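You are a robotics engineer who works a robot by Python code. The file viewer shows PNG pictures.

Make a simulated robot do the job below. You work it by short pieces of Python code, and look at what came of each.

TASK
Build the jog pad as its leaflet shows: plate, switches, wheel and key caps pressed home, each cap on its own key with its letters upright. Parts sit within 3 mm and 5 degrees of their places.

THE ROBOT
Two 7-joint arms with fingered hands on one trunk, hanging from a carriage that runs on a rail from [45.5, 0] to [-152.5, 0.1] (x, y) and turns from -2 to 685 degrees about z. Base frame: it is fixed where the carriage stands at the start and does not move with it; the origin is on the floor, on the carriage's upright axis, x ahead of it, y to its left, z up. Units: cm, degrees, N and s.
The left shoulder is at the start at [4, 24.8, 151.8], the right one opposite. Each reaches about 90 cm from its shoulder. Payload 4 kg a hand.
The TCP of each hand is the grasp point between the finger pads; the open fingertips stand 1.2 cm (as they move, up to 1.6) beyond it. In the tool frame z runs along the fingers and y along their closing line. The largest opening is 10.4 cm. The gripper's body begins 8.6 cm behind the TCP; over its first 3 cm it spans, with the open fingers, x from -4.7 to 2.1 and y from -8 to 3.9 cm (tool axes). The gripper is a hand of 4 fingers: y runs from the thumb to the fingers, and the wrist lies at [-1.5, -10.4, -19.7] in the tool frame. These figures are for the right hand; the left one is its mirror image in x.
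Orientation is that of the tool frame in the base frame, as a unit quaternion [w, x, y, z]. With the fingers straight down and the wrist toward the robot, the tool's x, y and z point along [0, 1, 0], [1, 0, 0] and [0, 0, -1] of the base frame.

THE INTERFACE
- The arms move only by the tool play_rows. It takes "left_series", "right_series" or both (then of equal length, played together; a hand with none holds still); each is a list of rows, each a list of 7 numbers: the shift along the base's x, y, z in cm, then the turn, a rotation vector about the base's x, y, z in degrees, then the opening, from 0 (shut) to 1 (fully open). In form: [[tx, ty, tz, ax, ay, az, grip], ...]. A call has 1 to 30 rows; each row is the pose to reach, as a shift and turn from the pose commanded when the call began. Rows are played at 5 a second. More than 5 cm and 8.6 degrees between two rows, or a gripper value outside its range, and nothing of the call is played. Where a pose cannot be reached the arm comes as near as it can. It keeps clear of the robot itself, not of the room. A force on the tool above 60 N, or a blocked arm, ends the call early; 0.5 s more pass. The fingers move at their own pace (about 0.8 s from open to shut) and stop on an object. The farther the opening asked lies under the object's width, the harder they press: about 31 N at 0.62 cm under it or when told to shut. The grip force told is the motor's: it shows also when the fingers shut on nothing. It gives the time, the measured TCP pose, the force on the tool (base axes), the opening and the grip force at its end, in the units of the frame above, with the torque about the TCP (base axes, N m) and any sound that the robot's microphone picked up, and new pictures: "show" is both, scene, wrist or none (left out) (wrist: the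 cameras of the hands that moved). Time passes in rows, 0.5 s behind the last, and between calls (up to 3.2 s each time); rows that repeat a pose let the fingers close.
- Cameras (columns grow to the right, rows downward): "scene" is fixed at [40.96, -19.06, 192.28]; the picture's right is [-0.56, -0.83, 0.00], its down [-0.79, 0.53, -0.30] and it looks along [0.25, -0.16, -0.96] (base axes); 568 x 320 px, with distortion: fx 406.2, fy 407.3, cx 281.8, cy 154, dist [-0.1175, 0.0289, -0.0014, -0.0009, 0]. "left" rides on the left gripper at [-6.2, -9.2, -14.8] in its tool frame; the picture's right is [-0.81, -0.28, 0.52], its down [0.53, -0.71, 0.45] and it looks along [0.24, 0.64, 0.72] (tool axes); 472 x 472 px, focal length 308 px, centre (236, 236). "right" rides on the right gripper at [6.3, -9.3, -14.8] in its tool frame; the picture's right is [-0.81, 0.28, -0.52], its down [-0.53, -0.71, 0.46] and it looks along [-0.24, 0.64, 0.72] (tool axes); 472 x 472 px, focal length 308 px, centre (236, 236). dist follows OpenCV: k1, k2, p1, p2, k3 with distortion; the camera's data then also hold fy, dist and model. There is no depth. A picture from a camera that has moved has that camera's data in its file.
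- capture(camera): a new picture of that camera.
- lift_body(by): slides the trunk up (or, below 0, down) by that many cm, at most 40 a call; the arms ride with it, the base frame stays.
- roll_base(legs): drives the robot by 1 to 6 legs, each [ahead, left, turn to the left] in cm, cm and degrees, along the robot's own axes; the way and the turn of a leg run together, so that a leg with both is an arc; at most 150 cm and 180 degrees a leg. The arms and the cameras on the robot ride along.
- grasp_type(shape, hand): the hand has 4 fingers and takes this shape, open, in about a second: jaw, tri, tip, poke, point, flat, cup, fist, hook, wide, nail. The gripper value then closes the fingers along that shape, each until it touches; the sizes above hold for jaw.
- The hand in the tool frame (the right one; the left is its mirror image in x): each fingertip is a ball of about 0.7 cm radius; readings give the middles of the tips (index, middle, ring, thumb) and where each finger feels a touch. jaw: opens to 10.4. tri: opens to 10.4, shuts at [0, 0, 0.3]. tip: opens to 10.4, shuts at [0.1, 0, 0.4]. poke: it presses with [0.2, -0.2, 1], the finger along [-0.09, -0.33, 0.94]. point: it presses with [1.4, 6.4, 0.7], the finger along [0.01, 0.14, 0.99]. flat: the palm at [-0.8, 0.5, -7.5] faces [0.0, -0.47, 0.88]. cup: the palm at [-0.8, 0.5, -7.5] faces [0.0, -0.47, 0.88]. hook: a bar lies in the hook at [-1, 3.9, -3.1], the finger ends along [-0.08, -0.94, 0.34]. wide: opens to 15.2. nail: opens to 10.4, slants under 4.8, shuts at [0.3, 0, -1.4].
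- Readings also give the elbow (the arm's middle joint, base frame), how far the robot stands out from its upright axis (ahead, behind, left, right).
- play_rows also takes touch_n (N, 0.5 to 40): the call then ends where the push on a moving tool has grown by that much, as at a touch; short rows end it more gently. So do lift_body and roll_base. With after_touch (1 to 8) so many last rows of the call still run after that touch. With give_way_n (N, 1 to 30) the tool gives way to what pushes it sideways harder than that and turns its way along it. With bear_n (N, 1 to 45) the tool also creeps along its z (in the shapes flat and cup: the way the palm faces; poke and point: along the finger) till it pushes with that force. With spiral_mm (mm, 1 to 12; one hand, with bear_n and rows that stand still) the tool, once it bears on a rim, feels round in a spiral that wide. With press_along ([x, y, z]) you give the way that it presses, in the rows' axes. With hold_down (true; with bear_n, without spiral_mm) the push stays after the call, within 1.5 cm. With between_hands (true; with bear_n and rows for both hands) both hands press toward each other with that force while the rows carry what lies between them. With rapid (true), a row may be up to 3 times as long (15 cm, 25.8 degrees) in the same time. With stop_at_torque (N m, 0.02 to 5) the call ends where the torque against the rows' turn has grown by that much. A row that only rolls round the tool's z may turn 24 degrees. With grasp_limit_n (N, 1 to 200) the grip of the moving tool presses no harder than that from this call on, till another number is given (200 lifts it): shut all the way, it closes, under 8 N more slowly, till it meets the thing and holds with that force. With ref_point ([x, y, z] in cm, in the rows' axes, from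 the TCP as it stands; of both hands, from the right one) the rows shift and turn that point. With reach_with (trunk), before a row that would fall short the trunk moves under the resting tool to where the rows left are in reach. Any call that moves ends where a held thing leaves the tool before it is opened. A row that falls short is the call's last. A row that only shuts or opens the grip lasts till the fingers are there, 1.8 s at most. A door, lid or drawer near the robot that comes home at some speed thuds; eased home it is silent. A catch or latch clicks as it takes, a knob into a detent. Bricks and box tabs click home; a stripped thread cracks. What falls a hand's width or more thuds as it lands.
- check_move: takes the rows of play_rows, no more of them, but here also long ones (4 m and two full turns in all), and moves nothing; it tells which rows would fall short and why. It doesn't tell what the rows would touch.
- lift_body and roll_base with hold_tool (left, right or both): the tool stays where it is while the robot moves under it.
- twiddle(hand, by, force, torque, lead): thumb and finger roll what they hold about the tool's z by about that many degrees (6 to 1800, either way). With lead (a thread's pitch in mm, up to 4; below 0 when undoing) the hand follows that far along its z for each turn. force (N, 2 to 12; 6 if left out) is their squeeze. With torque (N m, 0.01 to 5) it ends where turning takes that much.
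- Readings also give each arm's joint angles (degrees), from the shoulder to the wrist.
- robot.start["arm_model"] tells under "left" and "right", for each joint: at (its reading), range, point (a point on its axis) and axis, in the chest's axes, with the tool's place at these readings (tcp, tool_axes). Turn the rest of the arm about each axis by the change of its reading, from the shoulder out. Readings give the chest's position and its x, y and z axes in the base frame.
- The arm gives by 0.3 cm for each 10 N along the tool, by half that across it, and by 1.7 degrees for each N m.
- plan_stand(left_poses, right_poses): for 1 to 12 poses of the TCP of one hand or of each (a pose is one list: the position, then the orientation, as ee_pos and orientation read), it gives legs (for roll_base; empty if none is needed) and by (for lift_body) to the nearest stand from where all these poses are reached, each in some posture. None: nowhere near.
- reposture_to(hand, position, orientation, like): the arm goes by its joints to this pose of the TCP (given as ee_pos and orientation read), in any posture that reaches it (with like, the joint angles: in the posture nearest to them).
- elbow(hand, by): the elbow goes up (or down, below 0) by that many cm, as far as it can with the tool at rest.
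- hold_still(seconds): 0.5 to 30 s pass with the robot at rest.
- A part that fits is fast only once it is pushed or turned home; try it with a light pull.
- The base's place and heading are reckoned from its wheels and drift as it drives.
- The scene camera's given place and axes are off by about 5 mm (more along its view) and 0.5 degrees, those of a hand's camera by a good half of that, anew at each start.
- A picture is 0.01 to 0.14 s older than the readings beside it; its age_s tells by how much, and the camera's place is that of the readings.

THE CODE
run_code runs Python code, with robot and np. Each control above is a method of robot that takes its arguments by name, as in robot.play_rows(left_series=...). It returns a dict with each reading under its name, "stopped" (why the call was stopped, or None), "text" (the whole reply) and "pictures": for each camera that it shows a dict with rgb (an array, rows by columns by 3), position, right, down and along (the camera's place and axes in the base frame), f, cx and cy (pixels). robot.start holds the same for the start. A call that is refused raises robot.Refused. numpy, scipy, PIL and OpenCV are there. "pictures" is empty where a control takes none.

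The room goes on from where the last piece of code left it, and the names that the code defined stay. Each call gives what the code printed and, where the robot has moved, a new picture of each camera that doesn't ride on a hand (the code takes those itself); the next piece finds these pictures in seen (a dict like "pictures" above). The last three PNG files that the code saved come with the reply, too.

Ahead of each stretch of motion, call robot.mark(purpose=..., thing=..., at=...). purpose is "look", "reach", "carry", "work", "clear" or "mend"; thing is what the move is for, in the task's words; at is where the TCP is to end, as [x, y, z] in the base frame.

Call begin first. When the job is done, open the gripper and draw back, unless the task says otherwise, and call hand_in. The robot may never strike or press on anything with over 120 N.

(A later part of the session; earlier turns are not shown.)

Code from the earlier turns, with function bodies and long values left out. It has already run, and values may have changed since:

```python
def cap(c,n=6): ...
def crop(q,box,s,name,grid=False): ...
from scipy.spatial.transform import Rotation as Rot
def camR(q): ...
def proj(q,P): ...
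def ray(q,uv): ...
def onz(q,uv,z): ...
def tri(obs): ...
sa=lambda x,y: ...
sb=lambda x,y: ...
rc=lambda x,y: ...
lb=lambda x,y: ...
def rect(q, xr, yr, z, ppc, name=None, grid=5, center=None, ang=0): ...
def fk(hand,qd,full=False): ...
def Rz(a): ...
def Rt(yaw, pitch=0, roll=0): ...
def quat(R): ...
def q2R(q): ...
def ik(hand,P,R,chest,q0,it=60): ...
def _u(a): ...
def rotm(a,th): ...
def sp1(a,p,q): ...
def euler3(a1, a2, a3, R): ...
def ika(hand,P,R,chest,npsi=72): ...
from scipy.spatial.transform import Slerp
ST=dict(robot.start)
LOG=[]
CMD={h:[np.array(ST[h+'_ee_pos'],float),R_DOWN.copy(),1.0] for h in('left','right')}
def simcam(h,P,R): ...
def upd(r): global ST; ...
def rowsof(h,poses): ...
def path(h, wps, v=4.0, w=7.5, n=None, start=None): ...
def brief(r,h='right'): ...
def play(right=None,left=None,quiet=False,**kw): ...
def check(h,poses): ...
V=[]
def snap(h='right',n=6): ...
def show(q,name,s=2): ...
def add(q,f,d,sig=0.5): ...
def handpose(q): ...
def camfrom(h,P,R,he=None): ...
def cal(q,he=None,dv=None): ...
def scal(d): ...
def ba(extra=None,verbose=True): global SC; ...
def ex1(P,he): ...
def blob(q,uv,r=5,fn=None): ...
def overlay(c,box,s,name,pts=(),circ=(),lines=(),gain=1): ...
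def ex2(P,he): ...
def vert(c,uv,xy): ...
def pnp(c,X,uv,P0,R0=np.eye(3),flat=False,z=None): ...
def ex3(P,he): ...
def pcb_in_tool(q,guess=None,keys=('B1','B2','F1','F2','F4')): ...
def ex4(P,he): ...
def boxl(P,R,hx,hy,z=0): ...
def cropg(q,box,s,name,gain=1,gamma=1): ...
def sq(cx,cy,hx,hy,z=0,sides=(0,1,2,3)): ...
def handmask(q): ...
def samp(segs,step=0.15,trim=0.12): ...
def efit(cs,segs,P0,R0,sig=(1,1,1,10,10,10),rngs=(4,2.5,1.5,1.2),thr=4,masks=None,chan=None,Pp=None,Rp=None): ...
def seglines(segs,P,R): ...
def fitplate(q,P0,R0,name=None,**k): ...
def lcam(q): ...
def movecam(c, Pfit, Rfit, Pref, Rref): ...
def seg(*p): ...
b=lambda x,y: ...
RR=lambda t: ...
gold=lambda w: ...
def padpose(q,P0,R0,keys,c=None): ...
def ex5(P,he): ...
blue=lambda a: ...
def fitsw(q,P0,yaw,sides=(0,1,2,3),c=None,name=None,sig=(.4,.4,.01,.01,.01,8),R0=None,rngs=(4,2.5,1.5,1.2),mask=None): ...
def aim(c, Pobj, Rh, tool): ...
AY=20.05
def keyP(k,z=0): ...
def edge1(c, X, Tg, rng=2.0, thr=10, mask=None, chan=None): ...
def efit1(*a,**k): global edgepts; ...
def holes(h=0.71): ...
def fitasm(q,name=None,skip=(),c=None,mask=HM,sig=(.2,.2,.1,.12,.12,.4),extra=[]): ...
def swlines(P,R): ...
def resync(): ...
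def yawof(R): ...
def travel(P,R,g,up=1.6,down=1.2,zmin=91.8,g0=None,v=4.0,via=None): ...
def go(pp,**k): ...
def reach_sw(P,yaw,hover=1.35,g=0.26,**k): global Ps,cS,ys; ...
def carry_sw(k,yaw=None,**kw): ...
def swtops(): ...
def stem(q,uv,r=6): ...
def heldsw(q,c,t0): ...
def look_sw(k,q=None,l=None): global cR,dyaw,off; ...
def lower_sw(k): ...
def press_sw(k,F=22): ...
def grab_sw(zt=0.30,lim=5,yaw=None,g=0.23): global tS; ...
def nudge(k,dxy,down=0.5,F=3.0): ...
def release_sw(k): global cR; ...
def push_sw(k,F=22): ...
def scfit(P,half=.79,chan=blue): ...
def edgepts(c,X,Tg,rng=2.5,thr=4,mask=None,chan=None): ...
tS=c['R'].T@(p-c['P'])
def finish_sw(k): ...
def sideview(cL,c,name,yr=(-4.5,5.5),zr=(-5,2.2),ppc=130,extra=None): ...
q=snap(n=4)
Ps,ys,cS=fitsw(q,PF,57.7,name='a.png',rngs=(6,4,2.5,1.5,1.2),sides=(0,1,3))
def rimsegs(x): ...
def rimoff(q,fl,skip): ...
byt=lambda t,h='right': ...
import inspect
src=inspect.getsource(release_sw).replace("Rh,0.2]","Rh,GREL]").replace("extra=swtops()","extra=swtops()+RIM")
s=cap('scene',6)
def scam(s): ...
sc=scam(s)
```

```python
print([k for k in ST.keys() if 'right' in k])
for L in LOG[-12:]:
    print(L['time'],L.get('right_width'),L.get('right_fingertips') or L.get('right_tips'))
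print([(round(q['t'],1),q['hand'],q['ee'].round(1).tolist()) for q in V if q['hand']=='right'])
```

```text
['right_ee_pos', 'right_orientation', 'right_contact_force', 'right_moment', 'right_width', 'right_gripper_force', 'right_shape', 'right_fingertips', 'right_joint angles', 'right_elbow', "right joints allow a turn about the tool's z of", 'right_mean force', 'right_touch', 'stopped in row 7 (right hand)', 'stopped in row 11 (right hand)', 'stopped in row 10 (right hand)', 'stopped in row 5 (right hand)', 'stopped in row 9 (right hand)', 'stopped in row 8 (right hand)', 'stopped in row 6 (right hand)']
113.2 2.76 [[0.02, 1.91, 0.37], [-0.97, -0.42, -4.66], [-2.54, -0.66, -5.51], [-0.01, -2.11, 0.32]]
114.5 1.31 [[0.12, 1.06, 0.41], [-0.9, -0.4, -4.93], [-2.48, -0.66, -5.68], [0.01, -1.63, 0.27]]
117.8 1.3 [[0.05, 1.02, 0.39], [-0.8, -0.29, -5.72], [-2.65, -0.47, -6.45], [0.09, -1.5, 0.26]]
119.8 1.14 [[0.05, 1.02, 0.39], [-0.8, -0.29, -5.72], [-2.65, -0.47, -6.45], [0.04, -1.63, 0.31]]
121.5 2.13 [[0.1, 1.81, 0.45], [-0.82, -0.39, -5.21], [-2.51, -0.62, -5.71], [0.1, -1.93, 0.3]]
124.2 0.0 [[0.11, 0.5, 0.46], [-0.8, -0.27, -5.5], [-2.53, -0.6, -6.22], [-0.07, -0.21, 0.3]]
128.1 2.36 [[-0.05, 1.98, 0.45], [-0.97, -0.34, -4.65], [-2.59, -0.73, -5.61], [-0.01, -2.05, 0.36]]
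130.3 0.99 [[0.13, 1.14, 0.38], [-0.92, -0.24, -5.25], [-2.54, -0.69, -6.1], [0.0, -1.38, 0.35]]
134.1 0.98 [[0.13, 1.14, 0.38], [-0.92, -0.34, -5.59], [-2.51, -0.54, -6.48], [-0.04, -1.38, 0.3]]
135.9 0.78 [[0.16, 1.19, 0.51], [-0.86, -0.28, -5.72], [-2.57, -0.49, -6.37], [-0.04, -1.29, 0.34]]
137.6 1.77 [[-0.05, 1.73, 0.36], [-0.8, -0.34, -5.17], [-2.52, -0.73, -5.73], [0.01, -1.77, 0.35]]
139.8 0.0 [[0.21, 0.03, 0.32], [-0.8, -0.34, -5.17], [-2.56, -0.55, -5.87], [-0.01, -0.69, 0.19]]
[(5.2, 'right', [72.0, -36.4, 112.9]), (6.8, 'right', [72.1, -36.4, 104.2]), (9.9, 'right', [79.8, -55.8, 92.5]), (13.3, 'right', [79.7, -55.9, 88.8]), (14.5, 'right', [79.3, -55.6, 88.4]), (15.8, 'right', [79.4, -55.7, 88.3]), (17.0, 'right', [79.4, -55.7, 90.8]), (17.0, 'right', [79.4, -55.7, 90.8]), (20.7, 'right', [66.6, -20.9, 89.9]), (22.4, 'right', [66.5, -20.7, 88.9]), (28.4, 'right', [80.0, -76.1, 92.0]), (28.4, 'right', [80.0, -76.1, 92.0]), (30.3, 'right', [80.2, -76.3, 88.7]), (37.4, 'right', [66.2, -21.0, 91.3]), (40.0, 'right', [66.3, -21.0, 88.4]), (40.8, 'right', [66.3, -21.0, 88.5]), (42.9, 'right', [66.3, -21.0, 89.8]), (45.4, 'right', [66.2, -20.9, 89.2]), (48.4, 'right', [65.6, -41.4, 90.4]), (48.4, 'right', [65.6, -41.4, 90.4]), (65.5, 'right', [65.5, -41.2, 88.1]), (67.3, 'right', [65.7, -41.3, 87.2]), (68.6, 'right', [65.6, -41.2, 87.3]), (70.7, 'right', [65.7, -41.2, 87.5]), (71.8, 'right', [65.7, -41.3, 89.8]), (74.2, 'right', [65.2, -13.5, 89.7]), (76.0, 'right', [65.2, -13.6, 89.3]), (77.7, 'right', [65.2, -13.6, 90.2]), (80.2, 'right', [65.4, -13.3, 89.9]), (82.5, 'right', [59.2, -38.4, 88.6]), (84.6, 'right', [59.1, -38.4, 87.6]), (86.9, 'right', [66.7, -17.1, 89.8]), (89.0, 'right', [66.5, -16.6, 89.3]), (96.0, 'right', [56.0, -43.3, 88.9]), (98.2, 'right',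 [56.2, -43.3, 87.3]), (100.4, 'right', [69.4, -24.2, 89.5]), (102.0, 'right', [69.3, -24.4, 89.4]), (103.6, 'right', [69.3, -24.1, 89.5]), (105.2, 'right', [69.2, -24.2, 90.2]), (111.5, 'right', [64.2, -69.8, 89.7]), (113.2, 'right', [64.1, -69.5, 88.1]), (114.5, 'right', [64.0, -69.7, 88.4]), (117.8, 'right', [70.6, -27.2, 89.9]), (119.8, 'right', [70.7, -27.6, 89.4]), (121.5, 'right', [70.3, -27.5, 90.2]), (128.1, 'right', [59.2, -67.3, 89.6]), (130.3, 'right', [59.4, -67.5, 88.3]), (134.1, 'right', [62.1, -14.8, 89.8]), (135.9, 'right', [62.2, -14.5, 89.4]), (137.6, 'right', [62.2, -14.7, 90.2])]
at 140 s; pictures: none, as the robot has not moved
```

```python
PG=np.array([87.2,-66.8,87.21])
robot.mark(purpose='reach',thing='switch',at=[87.2,-66.8,87.5])
r=go(travel(PG+[0,0,2.4],Rt(-113,1),0.235,down=0.9))
q=snap(n=5); Ps,ys,cS=fitsw(q,PG,-118,name='a.png',rngs=(6,4,2.5,1.5,1.2)); show(q,'b.png')
rect(cS,(82,93),(-75,-62),88.06,60,'c.png',grid=1)
```

```text
right hand would fall short: row 9, 10, 11, 12, 13 (row 9: joint 5 at its end (1 is at the shoulder); short by 1.4 cm and 2.0 degrees; another posture of the arm reaches the last pose; with reach_with the robot looks for a place from which the rows are in reach)
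right fingertips at the last pose, as now bent (base frame): [[87.3, -67.2, 89.4], [86.5, -66.4, 94.9], [85.0, -65.5, 95.6], [87.4, -66.3, 89.5]]
Traceback (most recent call last):
  File "code83", line 3, in <module>
    r=go(travel(PG+[0,0,2.4],Rt(-113,1),0.235,down=0.9))
  File "code57", line 18, in go
    if 'every row' not in t: print(t); raise RuntimeError('reach')
                                       ^^^^^^^^^^^^^^^^^^^^^^^^^^^
RuntimeError: reach
at 140 s; pictures: scene
```

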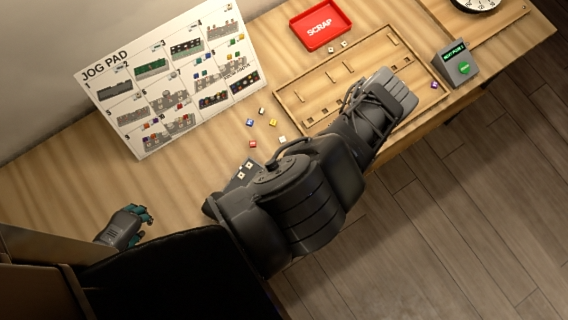

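```python
print(ST['right_joint angles'])
print([ (j['range']) for j in robot.start['arm_model']['right']['joints']] if 'joints' in robot.start['arm_model']['right'] else robot.start['arm_model']['right'])
def chk(pp):
    q=pp if len(pp)<=30 else [pp[int(i)] for i in np.linspace(0,len(pp)-1,30).round()]
    return robot.check_move(right_series=rowsof('right',q))['text'].split('\n')[0]
P0,R0,_=CMD['right']; Pe=PG+[0,0,2.4]
def lin(fr,yaws,Pe,Re,g,z=91.8):
    P0,R0,_=CMD['right']
    w=[(P0+[0,0,1.6],R0,g/3)]+[(np.r_[(P0+(Pe-P0)*f)[:2],z],Rt(y,1),g) for f,y in zip(fr,yaws)]+[(Pe+[0,0,.9],Re,g),(Pe,Re,g)]
    return path('right',w)
for yaws in [(20,0,-40,-100),(18,-10,-60,-105),(20,10,-20,-90),(0,-60,-100,-112)]:
    pp=lin((.07,.35,.65,.93),yaws,Pe,Rt(-113,1),.235); print(yaws,len(pp),chk(pp))
```

```text
[30.9, 58.3, -112.7, 130.9, 151.7, 64.8, -86.7]
{'at': [20.5, 106.89, -76.41, 143.81, -5.67, -37.66, 98.46], 'range': [[-66.0, 170.0], [-23.0, 147.0], [-147.0, 147.0], [2.0, 144.0], [-164.0, 164.0], [-115.0, 115.0], [-172.0, 172.0]], 'point': [[4.0, -17.65, 0.0], [4.0, -24.83, 0.0], [3.01, -34.14, 2.65], [2.38, -56.74, 6.4], [8.1, -52.37, -2.77], [17.77, -37.9, -19.15], [21.08, -37.89, -23.54]], 'axis': [[0.0, -1.0, 0.0], [-0.9366, 0.0, -0.3503], [-0.1017, -0.9569, 0.2721], [0.8316, 0.0683, 0.5511], [0.4045, 0.6056, -0.6853], [0.7899, 0.1463, 0.5955], [0.6018, 0.0015, -0.7987]], 'slides': [False, False, False, False, False, False, False], 'tcp': [28.21, -36.36, -38.87], 'tool_axes': [[-0.0002, 1.0, 0.0017], [1.0, 0.0002, 0.0], [0.0, 0.0017, -1.0]]}
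(20, 0, -40, -100) 23 right hand would fall short: row 9, 10, 11, 12, 13, 14, 15, 16, 17, 18, 19, 20, 21, 22, 23 (row 9: joint 3, 5 at its end (1 is at the shoulder); short by 3.5 cm and 7.0 degrees; another posture of the arm reaches the last pose; with reach_with the robot looks for a place from which the rows are in reach)
(18, -10, -60, -105) 22 right hand would fall short: row 7, 8, 9, 10, 11, 12, 13, 14, 15, 16, 17, 18, 19, 20, 21, 22 (row 7: joint 5 at its end (1 is at the shoulder); short by 0.7 cm and 1.0 degrees; another posture of the arm reaches the last pose; with reach_with the robot looks for a place from which the rows are in reach)
(20, 10, -20, -90) 25 right hand would fall short: row 9, 10, 11, 12, 13, 14, 15, 16, 17, 18, 19, 20, 21, 22, 23, 24, 25 (row 9: joint 3, 5 at its end (1 is at the shoulder); short by 1.2 cm and 2.0 degrees; another posture of the arm reaches the last pose; with reach_with the robot looks for a place from which the rows are in reach)
(0, -60, -100, -112) 24 every row is in reach
at 140 s; pictures: scene
```

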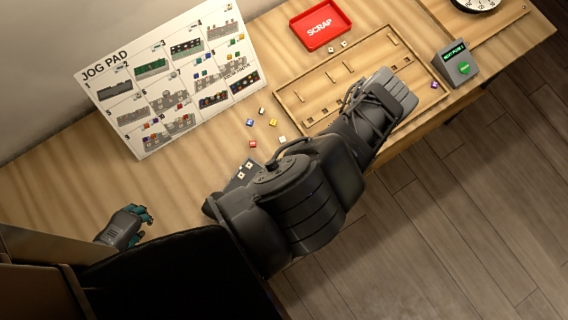

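```python
last=None
for L in LOG:
    if 'right_joint angles' in L:
        p=np.array(L['right_ee_pos'])
        if last is None or np.linalg.norm(p-last)>6:
            print(L['time'],p,'yaw %.0f'%yawof(q2R(L['right_orientation'])),L['right_joint angles'],L['right_elbow']); last=p
```

```text
2.3 [ 28.25 -36.45 112.9 ] yaw 0 [20.5, 106.8, -76.5, 143.7, -5.8, -37.7, 98.5] [2.45, -56.6, 158.24]
5.2 [ 72.01 -36.39 112.94] yaw 0 [20.5, 106.8, -76.5, 143.7, -5.7, -37.7, 98.5] [46.25, -56.68, 158.47]
6.8 [ 72.07 -36.39 104.17] yaw 0 [20.3, 106.9, -76.2, 143.8, -5.8, -37.6, 98.6] [46.21, -56.94, 149.57]
9.9 [ 79.78 -55.82  92.54] yaw 0 [29.6, 91.3, -84.9, 96.4, -23.8, -5.5, 113.9] [49.54, -57.39, 141.31]
20.7 [ 66.64 -20.89  89.92] yaw 19 [17.5, 70.1, -91.7, 129.1, -25.3, -49.8, 88.9] [51.8, -54.17, 129.41]
28.4 [ 79.96 -76.08  92.05] yaw -0 [64.1, 73.9, -137.8, 44.2, 35.8, 36.0, 72.4] [56.51, -55.4, 136.05]
37.4 [ 66.23 -20.95  91.27] yaw 20 [43.0, 69.2, -119.6, 131.4, 151.6, 54.4, -82.2] [56.45, -54.36, 131.99]
47.5 [ 65.57 -41.41  90.54] yaw -19 [36.5, 89.5, -114.4, 125.0, 149.3, 51.9, -49.5] [48.68, -57.28, 139.96]
74.2 [ 65.21 -13.49  89.73] yaw 18 [35.3, 54.2, -112.6, 127.9, 158.6, 66.7, -85.7] [58.87, -49.52, 125.33]
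82.5 [ 59.18 -38.41  88.55] yaw 28 [34.7, 92.4, -118.9, 118.8, 107.4, 26.6, -51.3] [47.66, -57.56, 140.93]
86.9 [ 66.7  -17.06  89.84] yaw 21 [39.9, 61.2, -114.9, 128.8, 158.5, 58.6, -86.9] [58.46, -51.91, 128.54]
96.0 [ 55.97 -43.33  88.88] yaw -4 [26.5, 92.6, -119.0, 119.3, 121.2, 46.5, -37.8] [47.14, -57.51, 141.51]
100.4 [ 69.35 -24.16  89.54] yaw 20 [42.0, 72.4, -113.1, 126.6, 157.8, 44.8, -86.4] [55.24, -54.9, 132.89]
111.5 [ 64.24 -69.77  89.68] yaw 7 [26.7, 92.5, -105.0, 71.8, 46.3, 34.9, 41.2] [47.87, -57.23, 140.67]
117.8 [ 70.58 -27.2   89.87] yaw 21 [37.1, 78.0, -105.4, 125.7, 158.5, 37.6, -88.8] [53.12, -55.78, 134.54]
128.1 [ 59.23 -67.32  89.6 ] yaw 68 [8.7, 85.7, -82.7, 55.5, -0.9, 63.8, 27.2] [49.17, -57.0, 137.11]
134.1 [ 62.14 -14.81  89.75] yaw 20 [31.1, 58.7, -113.3, 131.0, 151.9, 65.2, -86.4] [56.7, -51.11, 125.37]
at 140 s; pictures: none, as the robot has not moved
```

```python
def trav2(Pe,Re,g,zmin=91.8,up=1.6,down=0.9,profs=None,g0=None):
    P0,R0,gc=CMD['right']; Pe=np.array(Pe,float); d=Pe-P0; L=np.linalg.norm(d[:2]); e=min(4.0,L/4)/max(L,1e-6)
    sl=Slerp([0,1],Rot.from_matrix([R0,Re])); I=lambda t:sl(t).as_matrix(); z=max(zmin,P0[2]+up+.3,Pe[2]+down+.3); g0=gc if g0 is None else g0
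    for a in profs or [None,(.15,.5,.8,.97),(.15,.6,.9,.99),(.03,.2,.5,.85),(.2,.75,.97,1),(.01,.08,.35,.8),(0,0.02,.2,.75)]:
        if a is None: pp=travel(Pe,Re,g,up=up,down=down,zmin=zmin,g0=g0)
        else:
            w=[(P0+[0,0,up],I(min(a[0],0.02)),g0)]+[(np.r_[(P0+d*f)[:2],z],I(t),g if i else (g+g0)/2) for i,(f,t) in enumerate(zip((e,.35,.65,1-e),a))]+[(Pe+[0,0,down],I(max(a[3],.99)),g),(Pe,Re,g)]
            pp=path('right',w)
        t=chk(pp)
        if 'every row' in t: print('profile',a,len(pp),'rows'); return pp
    raise RuntimeError(t)
robot.mark(purpose='reach',thing='switch',at=[87.2,-66.8,87.5])
r=play(trav2(PG+[0,0,2.4],Rt(-113,1),0.235))
q=snap(n=5); Ps,ys,cS=fitsw(q,PG,-118,name='a.png',rngs=(6,4,2.5,1.5,1.2)); show(q,'b.png')
rect(cS,(82,93),(-75,-62),88.06,60,'c.png',grid=1)
```

```text
profile (0.15, 0.5, 0.8, 0.97) 22 rows
t=145.1 stop=None pos=[87.03, -67.06, 89.62] dP=[-0.17 -0.26  0.01] dR=[-0.76  0.01  0.04] F=[0.4, -0.5, 0.1] M=[0.01, 0.03, 0.02] w=2.45 gf=0.0 chest=[43.67, -0.11, 142.6]
  extra {"right joints allow a turn about the tool's z of": [30.0, -40.0]}
sw [ 87.33 -66.46  87.21] yaw -123.5 (24, 32, 0.27) tool [-0.05 -0.56  2.48] relyaw -10.5 hand [ 87.14 -67.    89.69]
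at 145 s; pictures: scene, a.png, b.png, c.png
```

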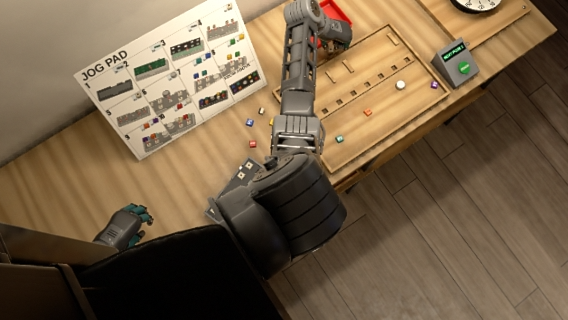

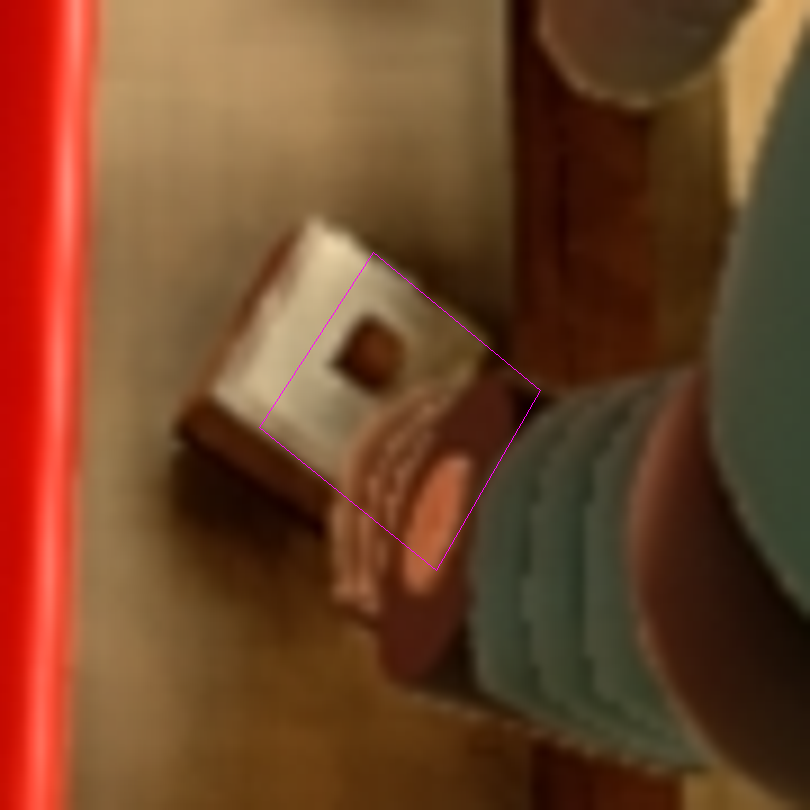

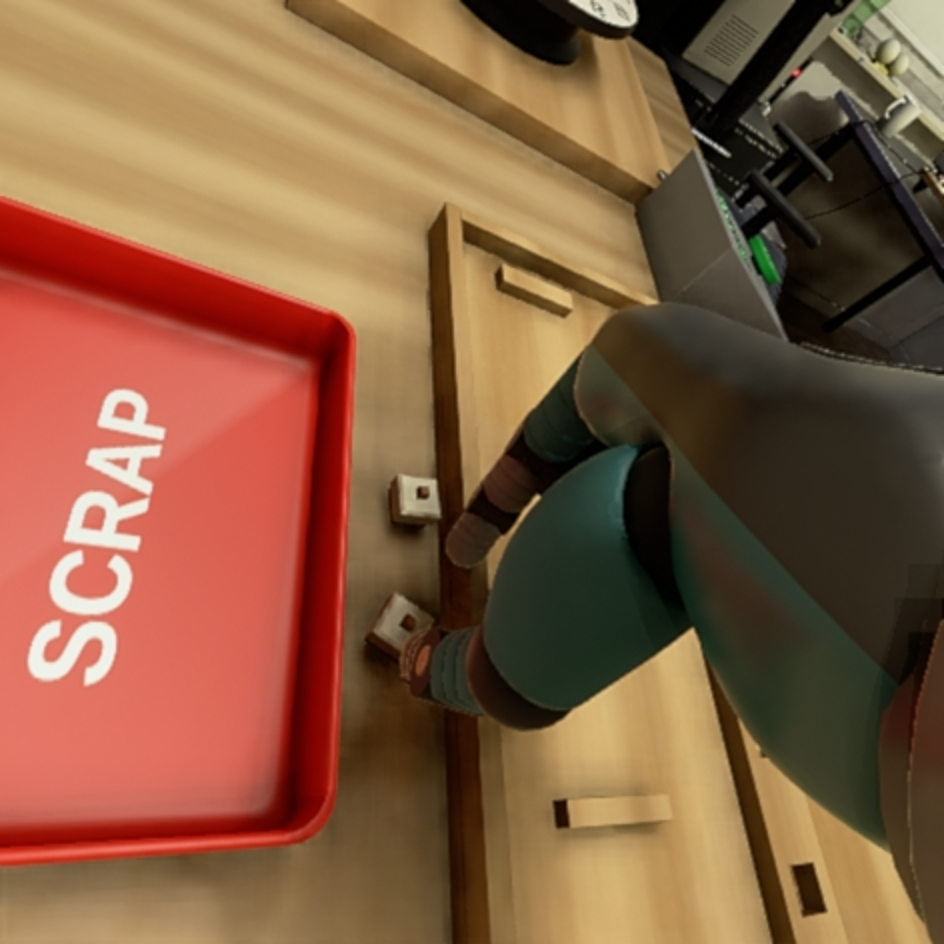

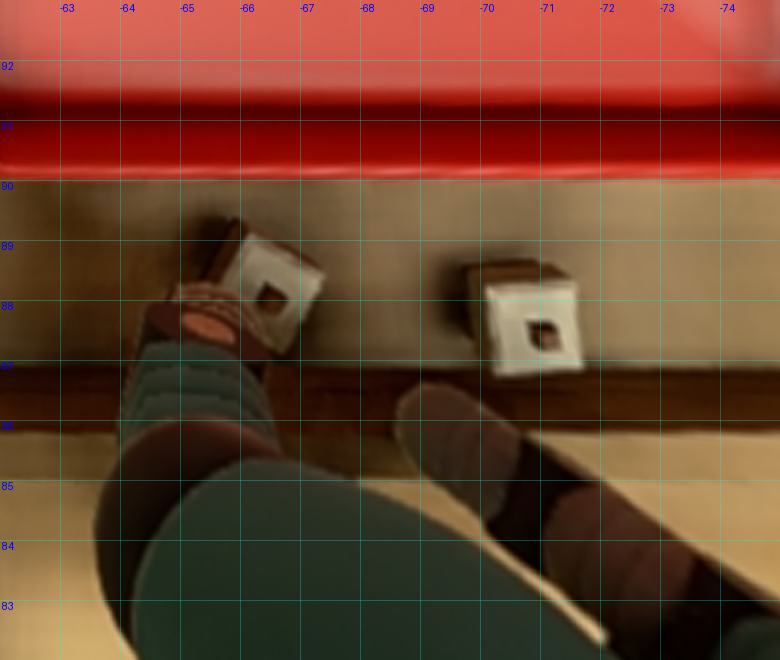

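```python
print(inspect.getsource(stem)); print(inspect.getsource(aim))
def fitsw2(q,P0,yaw,name=None,c=None,**k):
    c=c or cal(q); P0=np.array(P0,float)
    uv,n=stem(q,proj(c,P0+[0,0,.29])[0]); p=onz(c,uv,P0[2]+.29)-[0,0,.29]; print('stem',p,n)
    return fitsw(q,p,yaw,c=c,name=name,sig=(.1,.1,.01,.01,.01,8),rngs=(3,2,1.5,1.2),**k)
Ps,ys,cS=fitsw2(q,[87.65,-66.7,87.21],-118,'a.png')
PH,yH,_=fitsw2(q,[87.1,-71.3,87.21],-87,'b.png')
rect(cS,(82,93),(-75,-62),87.21,60,'c.png',grid=1)
```

```text
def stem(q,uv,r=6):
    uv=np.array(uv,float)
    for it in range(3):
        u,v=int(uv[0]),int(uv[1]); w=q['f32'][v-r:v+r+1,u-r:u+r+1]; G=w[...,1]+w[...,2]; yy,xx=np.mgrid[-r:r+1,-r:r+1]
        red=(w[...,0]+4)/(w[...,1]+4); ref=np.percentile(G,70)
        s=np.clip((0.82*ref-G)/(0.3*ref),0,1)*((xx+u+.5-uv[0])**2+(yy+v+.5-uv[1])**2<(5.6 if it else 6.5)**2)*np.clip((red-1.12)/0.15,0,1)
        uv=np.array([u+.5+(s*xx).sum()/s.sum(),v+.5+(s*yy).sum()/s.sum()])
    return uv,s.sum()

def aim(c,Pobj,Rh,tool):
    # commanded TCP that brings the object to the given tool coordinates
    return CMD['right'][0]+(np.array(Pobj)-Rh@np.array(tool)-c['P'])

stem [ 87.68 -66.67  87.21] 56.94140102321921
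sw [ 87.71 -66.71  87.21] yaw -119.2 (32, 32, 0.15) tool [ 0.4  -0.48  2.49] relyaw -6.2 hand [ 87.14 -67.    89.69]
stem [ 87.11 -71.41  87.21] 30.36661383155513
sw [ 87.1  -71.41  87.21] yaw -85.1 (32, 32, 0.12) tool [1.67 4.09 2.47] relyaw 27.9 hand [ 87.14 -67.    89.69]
at 145 s; pictures: a.png, b.png, c.png
```

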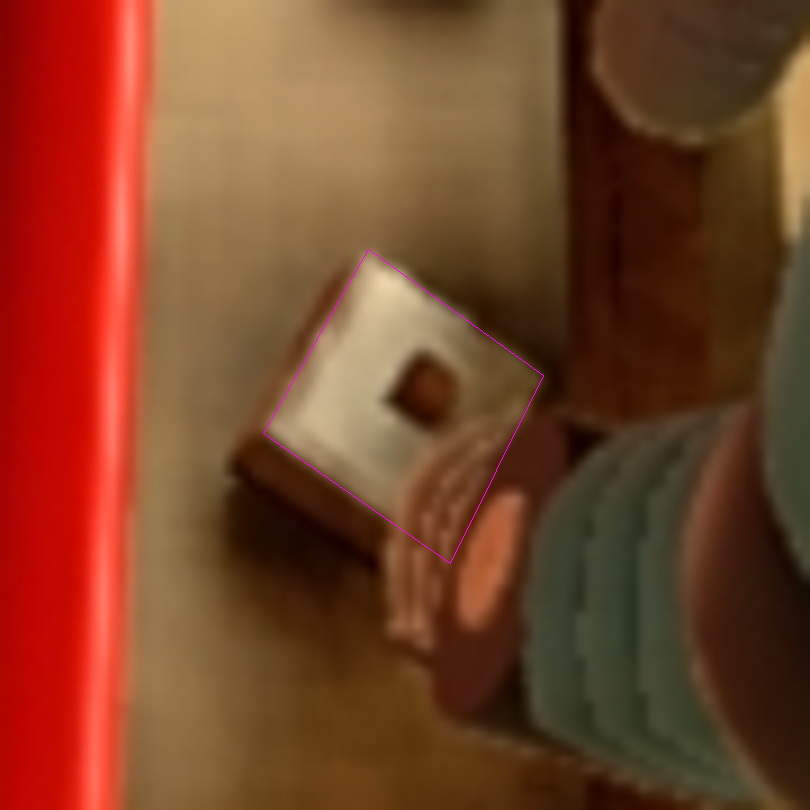

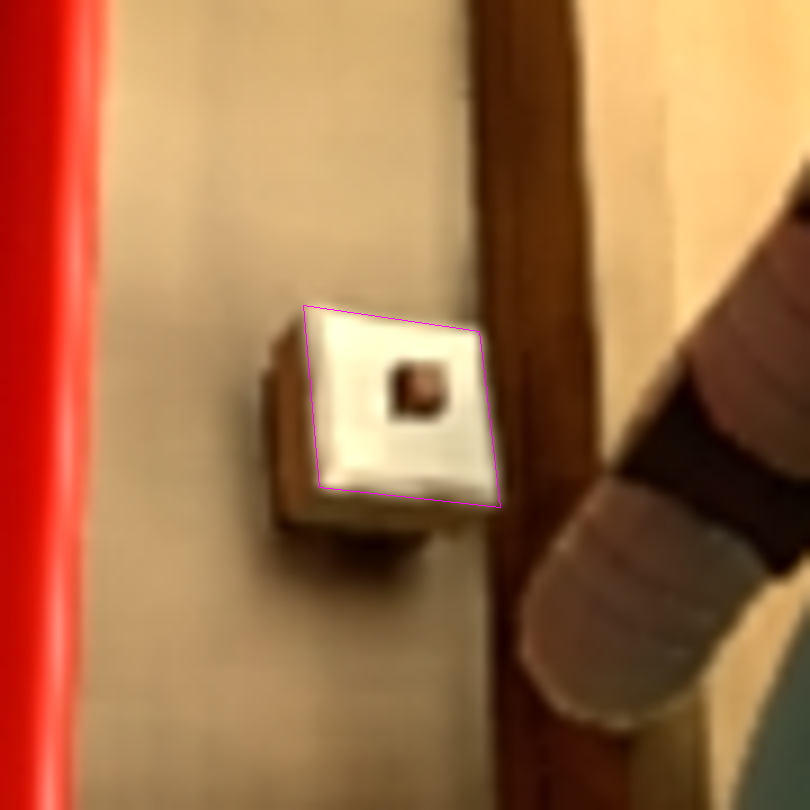

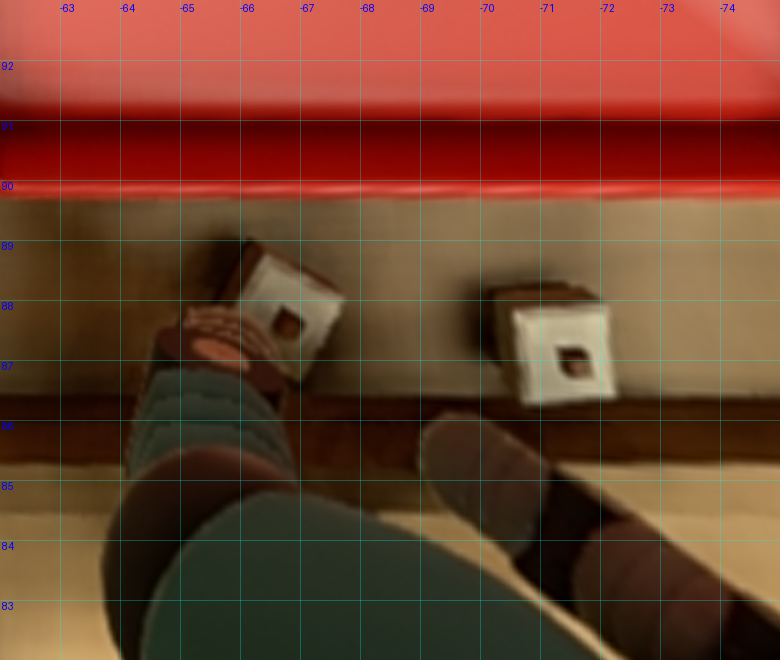

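```python
def carry_sw(k,yaw=None,**kw):
    Rh=Rt((AY if yaw is None else yaw)+0.5,1); P=keyP(k,1.13+0.35)-Rh@tS
    robot.mark(purpose='carry',thing='switch',at=(P-[0,0,.5]).round(2).tolist())
    return play(trav2(P,Rh,0.0,down=1.0,**kw))
ok=grab_sw(yaw=-117.5,g=0.215)
q=V[-1]; c=cal(q); p=c['P']+c['R']@tS; u,v=proj(c,p)[0].round().astype(int); overlay(c,(u-40,v-40,u+40,v+40),9,'a.png',lines=[boxl(p,Rz(-117.5),.79,.79)],gain=1.5)
```

```text
t=147.0 stop=None pos=[87.65, -66.69, 87.38] dP=[-0.09 -0.19 -0.05] dR=[-0.69  0.3   0.09] F=[0.2, -0.5, 1.2] M=[-0.02, 0.0, 0.01] w=0.9 gf=4.6 chest=[43.67, -0.12, 142.6]
  extra {'right_touch': [[0.12, 0.76, 0.47], None, None, [-0.04, -0.99, 0.31]], "right joints allow a turn about the tool's z of": [20.0, -50.0]}
held tool [ 0.1  -0.17  0.23] rel rot [1.67 1.06 0.97] (13, 16, 0.38) n 60
ok True
at 147 s; pictures: scene, a.png
```

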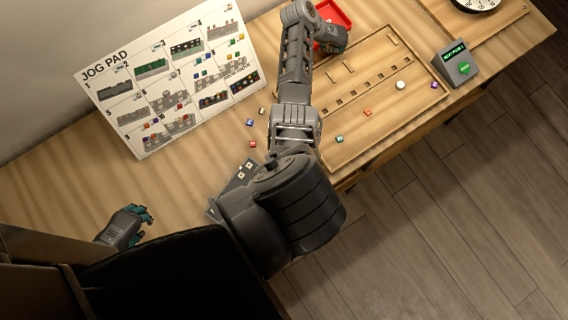

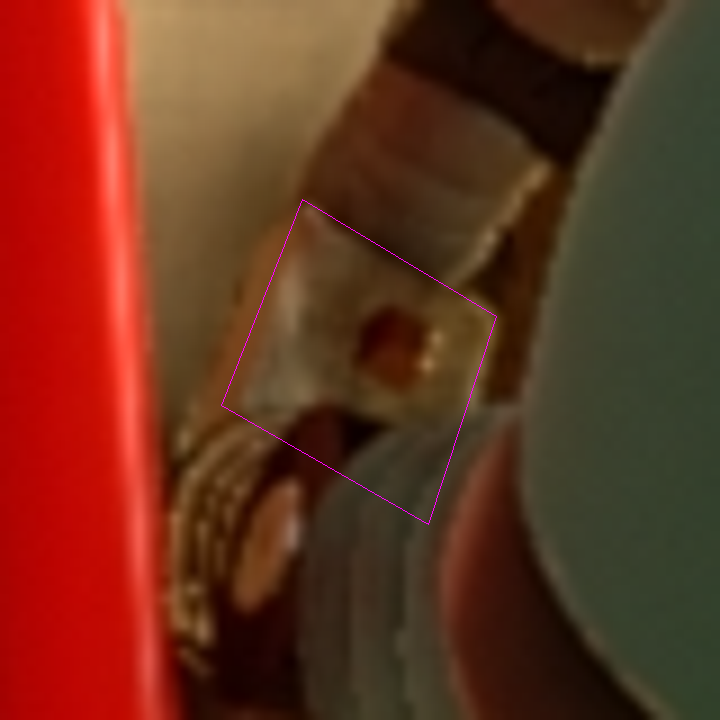

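```python
carry_sw('F2',up=2.7); look_sw('F2')
```

```text
profile (0.03, 0.2, 0.5, 0.85) 22 rows
t=152.0 stop=None pos=[63.55, -18.01, 89.82] dP=[-0.09 -0.2   0.04] dR=[ 0.49 -0.33  0.06] F=[-0.8, 0.6, -0.4] M=[0.01, -0.01, -0.01] w=0.56 gf=5.2 chest=[43.68, -0.12, 142.58]
  extra {'right_touch': [[0.06, 0.74, 0.54], None, None, [0.15, -0.85, 0.4]], "right joints allow a turn about the tool's z of": [80.0, -10.0]}
asm d [-0.03  0.    0.06] [ 0.07 -0.05  0.23] (288, 370, 0.14)
held tool [ 0.12 -0.18  0.23] rel rot [ 0.01  2.35 -1.36] (14, 16, 0.12) n 56
off [-0.05 -0.16  1.49] dyaw -1.1
at 152 s; pictures: scene, b.png
```

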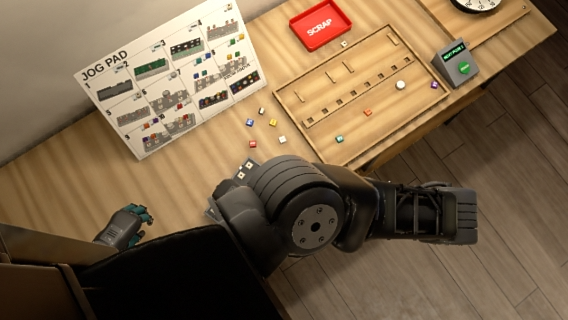

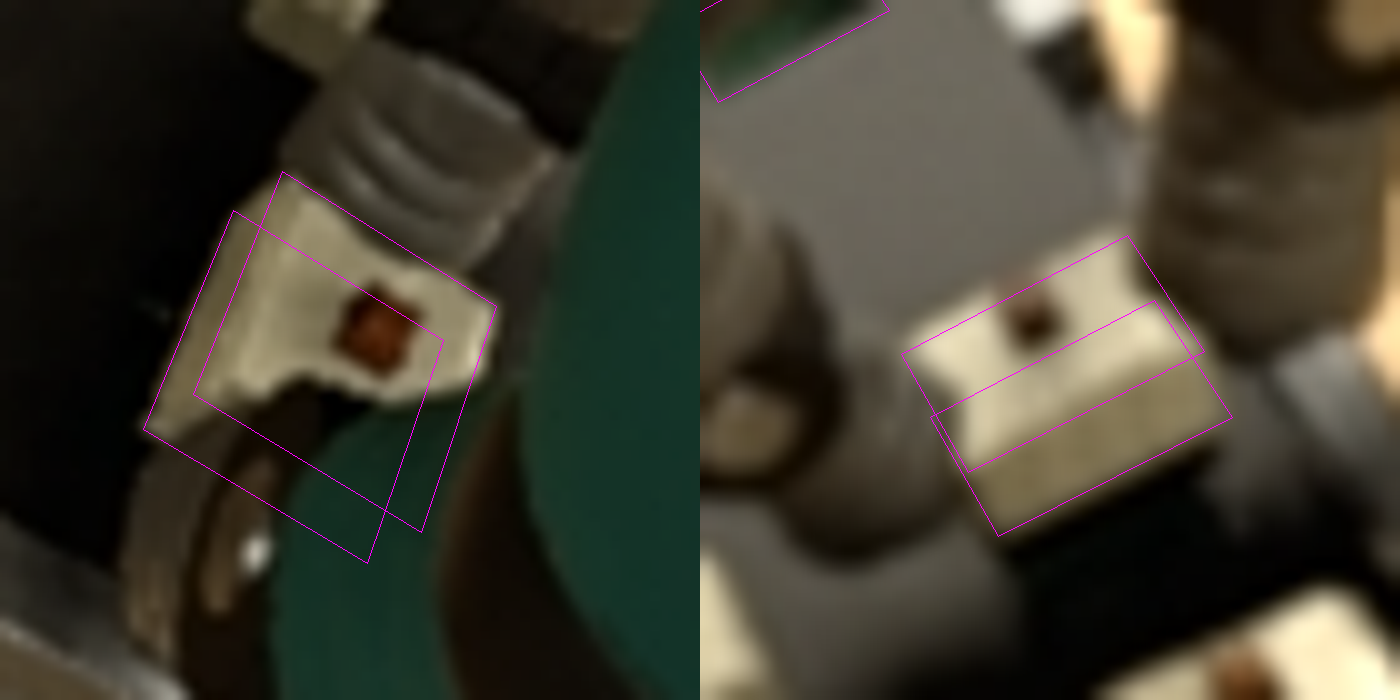

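```python
GREL=0.175
finish_sw('F2'); print(ST['right_joint angles'])
```

```text
t=153.9 stop=stopped in row 7 (right hand): the force on the tool changed by as much as was asked; the commanded pose now lies on the row's line, as far along as the tool got pos=[63.63, -17.77, 89.38] dP=[0. 0. 0.] dR=[ 0.5  -0.33 -0.11] F=[-0.3, 0.0, 0.7] M=[0.02, 0.0, 0.0] w=0.56 gf=5.0 chest=[43.67, -0.11, 142.58]
  extra {'right_touch': [[0.28, 0.6, 0.63], None, None, [-0.02, -0.87, 0.38]], "right joints allow a turn about the tool's z of": [80.0, -10.0], 'stopped in row 7 (right hand)': "the force on the tool changed by as much as was asked; the commanded pose now lies on the row's line, as far along as the tool got"}
asm d [-0.05 -0.02  0.02] [ 0.03 -0.07  0.1 ] (270, 370, 0.14)
held tool [ 0.12 -0.23  0.23] rel rot [1.48 3.07 0.5 ] (14, 16, 0.06) n 56
off [-0.01 -0.02  1.03] dyaw 1.6
t=155.5 stop=None pos=[63.46, -17.56, 90.4] dP=[0.04 0.18 0.08] dR=[ 0.5  -0.33 -0.11] F=[-0.8, -0.6, 0.1] M=[0.01, -0.03, 0.0] w=1.86 gf=0.1 chest=[43.67, -0.03, 142.57]
  extra {"right joints allow a turn about the tool's z of": [90.0, -10.0]}
asm d [-0.    0.06  0.08] [ 0.02 -0.13  0.06] (292, 370, 0.12)
stem height 0.94 (home 0.99) side 0.03 n 50
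t=158.2 stop=stopped in row 8 (right hand): the force on the tool changed by as much as was asked; the commanded pose now lies on the row's line, as far along as the tool got pos=[63.37, -17.55, 90.02] dP=[0. 0. 0.] dR=[ 1.13 -0.62  0.05] F=[-2.0, -0.7, 3.3] M=[0.01, 0.06, 0.0] w=0.0 gf=5.6 chest=[43.64, -0.03, 142.54]
  extra {'right_touch': [None, None, None, [-0.1, -0.11, 0.59]], "right joints allow a turn about the tool's z of": [90.0, -10.0], 'heard': 'snap', 'stopped in row 8 (right hand)': "the force on the tool changed by as much as was asked; the commanded pose now lies on the row's line, as far along as the tool got"}
snap True
[-41.5, 50.1, -32.1, 131.5, 159.7, 41.7, -130.4]
at 158 s; pictures: scene, b.png
```

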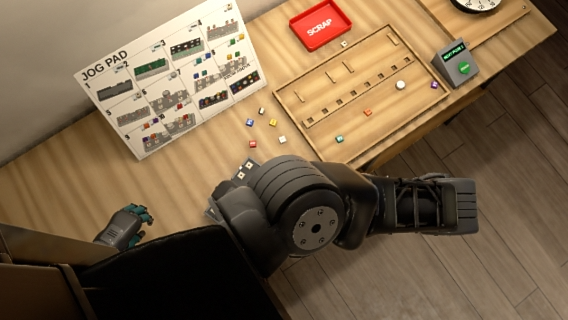

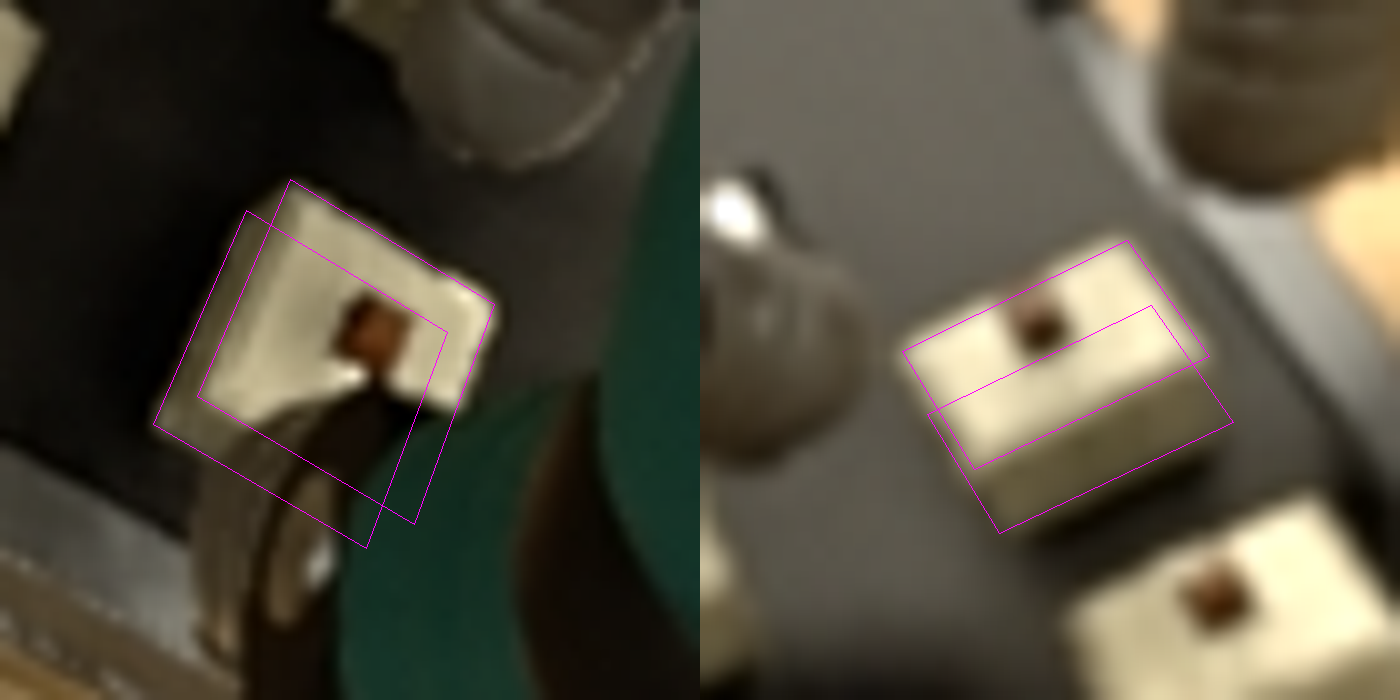

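```python
def reach_sw(P,yaw,hover=1.35,g=0.235,**k):
    global Ps,ys,cS
    robot.mark(purpose='reach',thing='switch',at=[round(P[0],2),round(P[1],2),round(P[2]+0.3,2)])
    r=play(trav2(np.array(P)+[0,0,hover],Rt(yaw,1),g,**k))
    q=snap(n=4); Ps,ys,cS=fitsw2(q,P,yaw,name='a.png'); return q
q=reach_sw(PH,-85,hover=1.6,down=1.3); print(ST['right_joint angles'])
```

```text
profile (0.15, 0.6, 0.9, 0.99) 21 rows
t=163.1 stop=None pos=[87.23, -71.4, 88.87] dP=[0.13 0.01 0.06] dR=[-0.86 -0.65  0.04] F=[-0.3, 0.4, 0.3] M=[0.0, 0.02, -0.02] w=2.64 gf=0.0 chest=[43.81, -0.11, 142.65]
  extra {"right joints allow a turn about the tool's z of": [40.0, -20.0]}
stem [ 87.05 -71.41  87.21] 51.010990009082654
sw [ 87.03 -71.43  87.21] yaw -84.9 (26, 32, 0.22) tool [-0.27  0.04  1.67] relyaw 0.0 hand [ 87.28 -71.38  88.88]
[21.1, 15.8, 45.8, 59.1, 149.8, 56.7, -133.3]
at 163 s; pictures: scene, a.png
```

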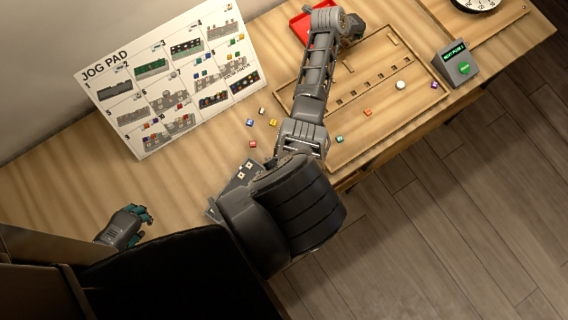

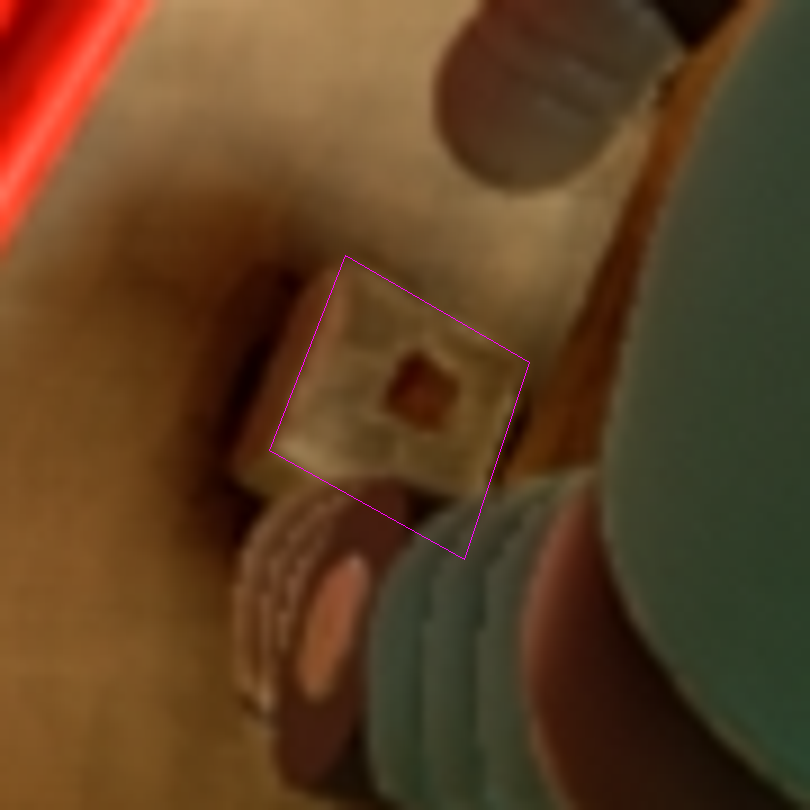

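```python
print(ST['right_elbow'])
if grab_sw(zt=0.27,yaw=-85,g=0.225):
    carry_sw('F3',up=2.7); look_sw('F3'); print(ST['right_joint angles'],ST['right_elbow'])
```

```text
[60.66, -35.83, 114.82]
t=164.9 stop=None pos=[86.94, -71.46, 87.41] dP=[0.11 0.01 0.01] dR=[-0.86 -0.65  0.04] F=[1.0, -0.2, 0.1] M=[0.04, 0.02, -0.01] w=1.24 gf=4.4 chest=[43.79, -0.1, 142.6]
  extra {'right_touch': [[0.08, 0.81, 0.42], None, None, [-0.01, -0.7, 0.33]], "right joints allow a turn about the tool's z of": [40.0, -20.0]}
held tool [0.21 0.03 0.2 ] rel rot [-5.63  0.17  0.9 ] (14, 16, 0.09) n 40
ok True
profile (0, 0.02, 0.2, 0.75) 22 rows
t=169.9 stop=None pos=[66.37, -25.57, 89.83] dP=[ 0.14 -0.07  0.07] dR=[ 0.96 -0.66 -0.19] F=[-0.1, 0.3, -0.2] M=[0.0, 0.03, 0.0] w=1.05 gf=4.8 chest=[43.8, -0.11, 142.7]
  extra {'right_touch': [[0.09, 0.9, 0.34], None, None, [0.07, -0.76, 0.26]], "right joints allow a turn about the tool's z of": [140.0, -20.0]}
asm d [ 0.02 -0.15  0.03] [-0.11 -0.12 -0.11] (217, 374, 0.14)
held tool [0.21 0.03 0.2 ] rel rot [ 0.65  3.13 -0.07] (16, 16, 0.1) n 59
off [0.19 0.02 1.5 ] dyaw 0.4
[-39.2, 67.6, -29.7, 128.6, 161.2, 34.0, -113.0] [41.35, -54.25, 130.1]
at 170 s; pictures: scene, b.png
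```

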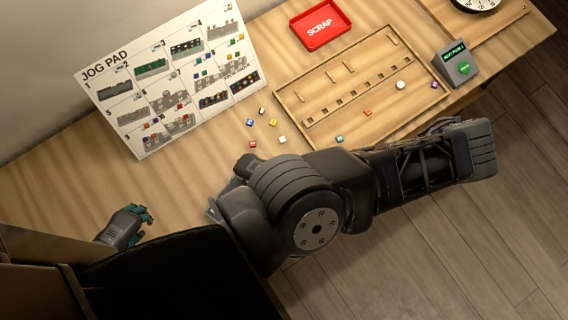

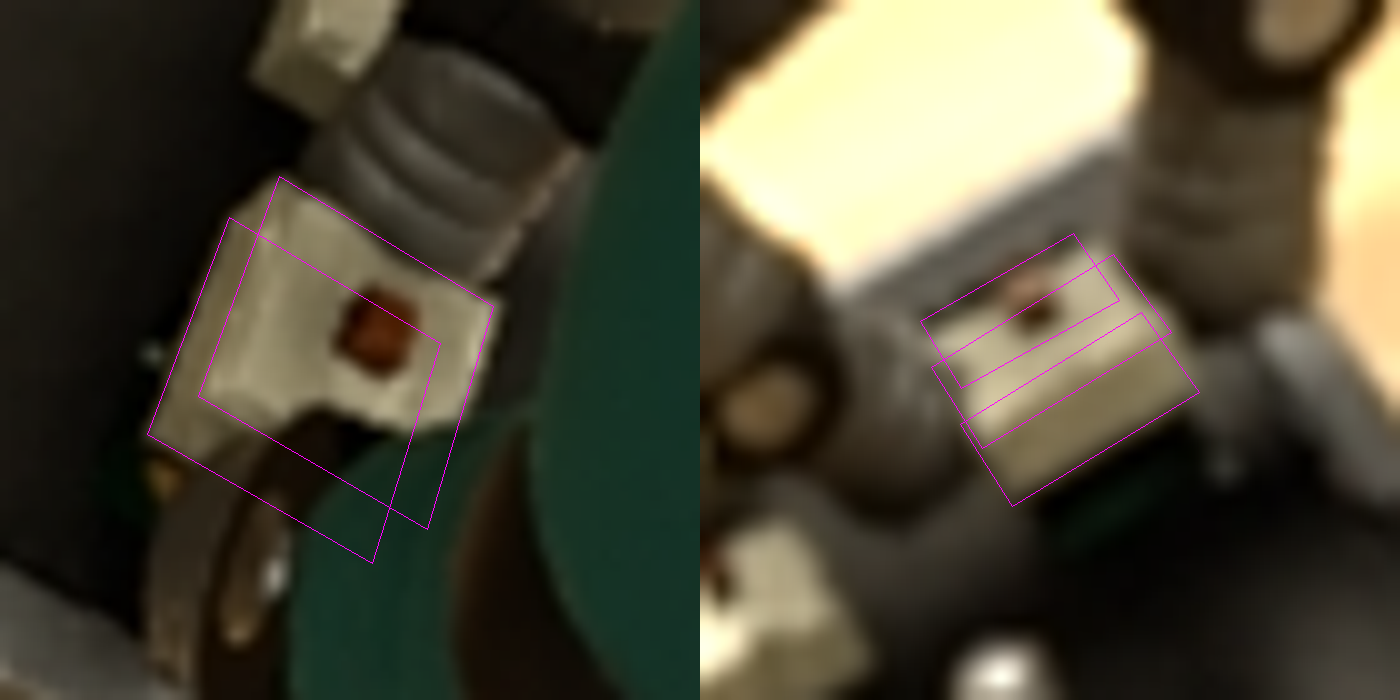

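```python
GREL=0.18
finish_sw('F3')
```

```text
t=171.6 stop=stopped in row 6 (right hand): the force on the tool changed by as much as was asked; the commanded pose now lies on the row's line, as far along as the tool got pos=[66.09, -25.61, 89.38] dP=[0. 0. 0.] dR=[ 0.96 -0.66  0.1 ] F=[0.5, 0.1, 0.8] M=[0.0, 0.01, -0.04] w=1.05 gf=5.2 chest=[43.79, -0.1, 142.69]
  extra {'right_touch': [[0.05, 0.86, 0.42], None, None, [0.04, -0.73, 0.41]], "right joints allow a turn about the tool's z of": [140.0, -20.0], 'stopped in row 6 (right hand)': "the force on the tool changed by as much as was asked; the commanded pose now lies on the row's line, as far along as the tool got"}
asm d [-0.09 -0.11  0.03] [-0.11 -0.13 -0.08] (213, 374, 0.13)
held tool [0.21 0.04 0.2 ] rel rot [-0.29  2.25 -0.01] (15, 16, 0.13) n 57
off [-0.01 -0.05  1.05] dyaw 0.4
t=173.3 stop=None pos=[66.14, -25.32, 90.29] dP=[ 0.05  0.04 -0.04] dR=[ 0.96 -0.66  0.1 ] F=[-1.1, -0.9, 0.1] M=[0.01, -0.01, -0.01] w=1.72 gf=0.1 chest=[43.79, -0.1, 142.7]
  extra {"right joints allow a turn about the tool's z of": [140.0, -20.0]}
asm d [ 0.07 -0.02  0.02] [-0.09 -0.12 -0.05] (219, 374, 0.13)
stem height 0.94 (home 0.99) side 0.03 n 46
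t=175.5 stop=stopped in row 8 (right hand): the force on the tool changed by as much as was asked; the commanded pose now lies on the row's line, as far along as the tool got pos=[66.26, -24.98, 89.79] dP=[0. 0. 0.] dR=[ 1.49 -0.9   0.09] F=[-3.2, -0.6, 4.4] M=[-0.02, -0.02, 0.0] w=0.0 gf=5.3 chest=[43.77, -0.11, 142.68]
  extra {"right joints allow a turn about the tool's z of": [140.0, -20.0], 'heard': 'snap', 'stopped in row 8 (right hand)': "the force on the tool changed by as much as was asked; the commanded pose now lies on the row's line, as far along as the tool got"}
snap True
at 175 s; pictures: scene, b.png
```

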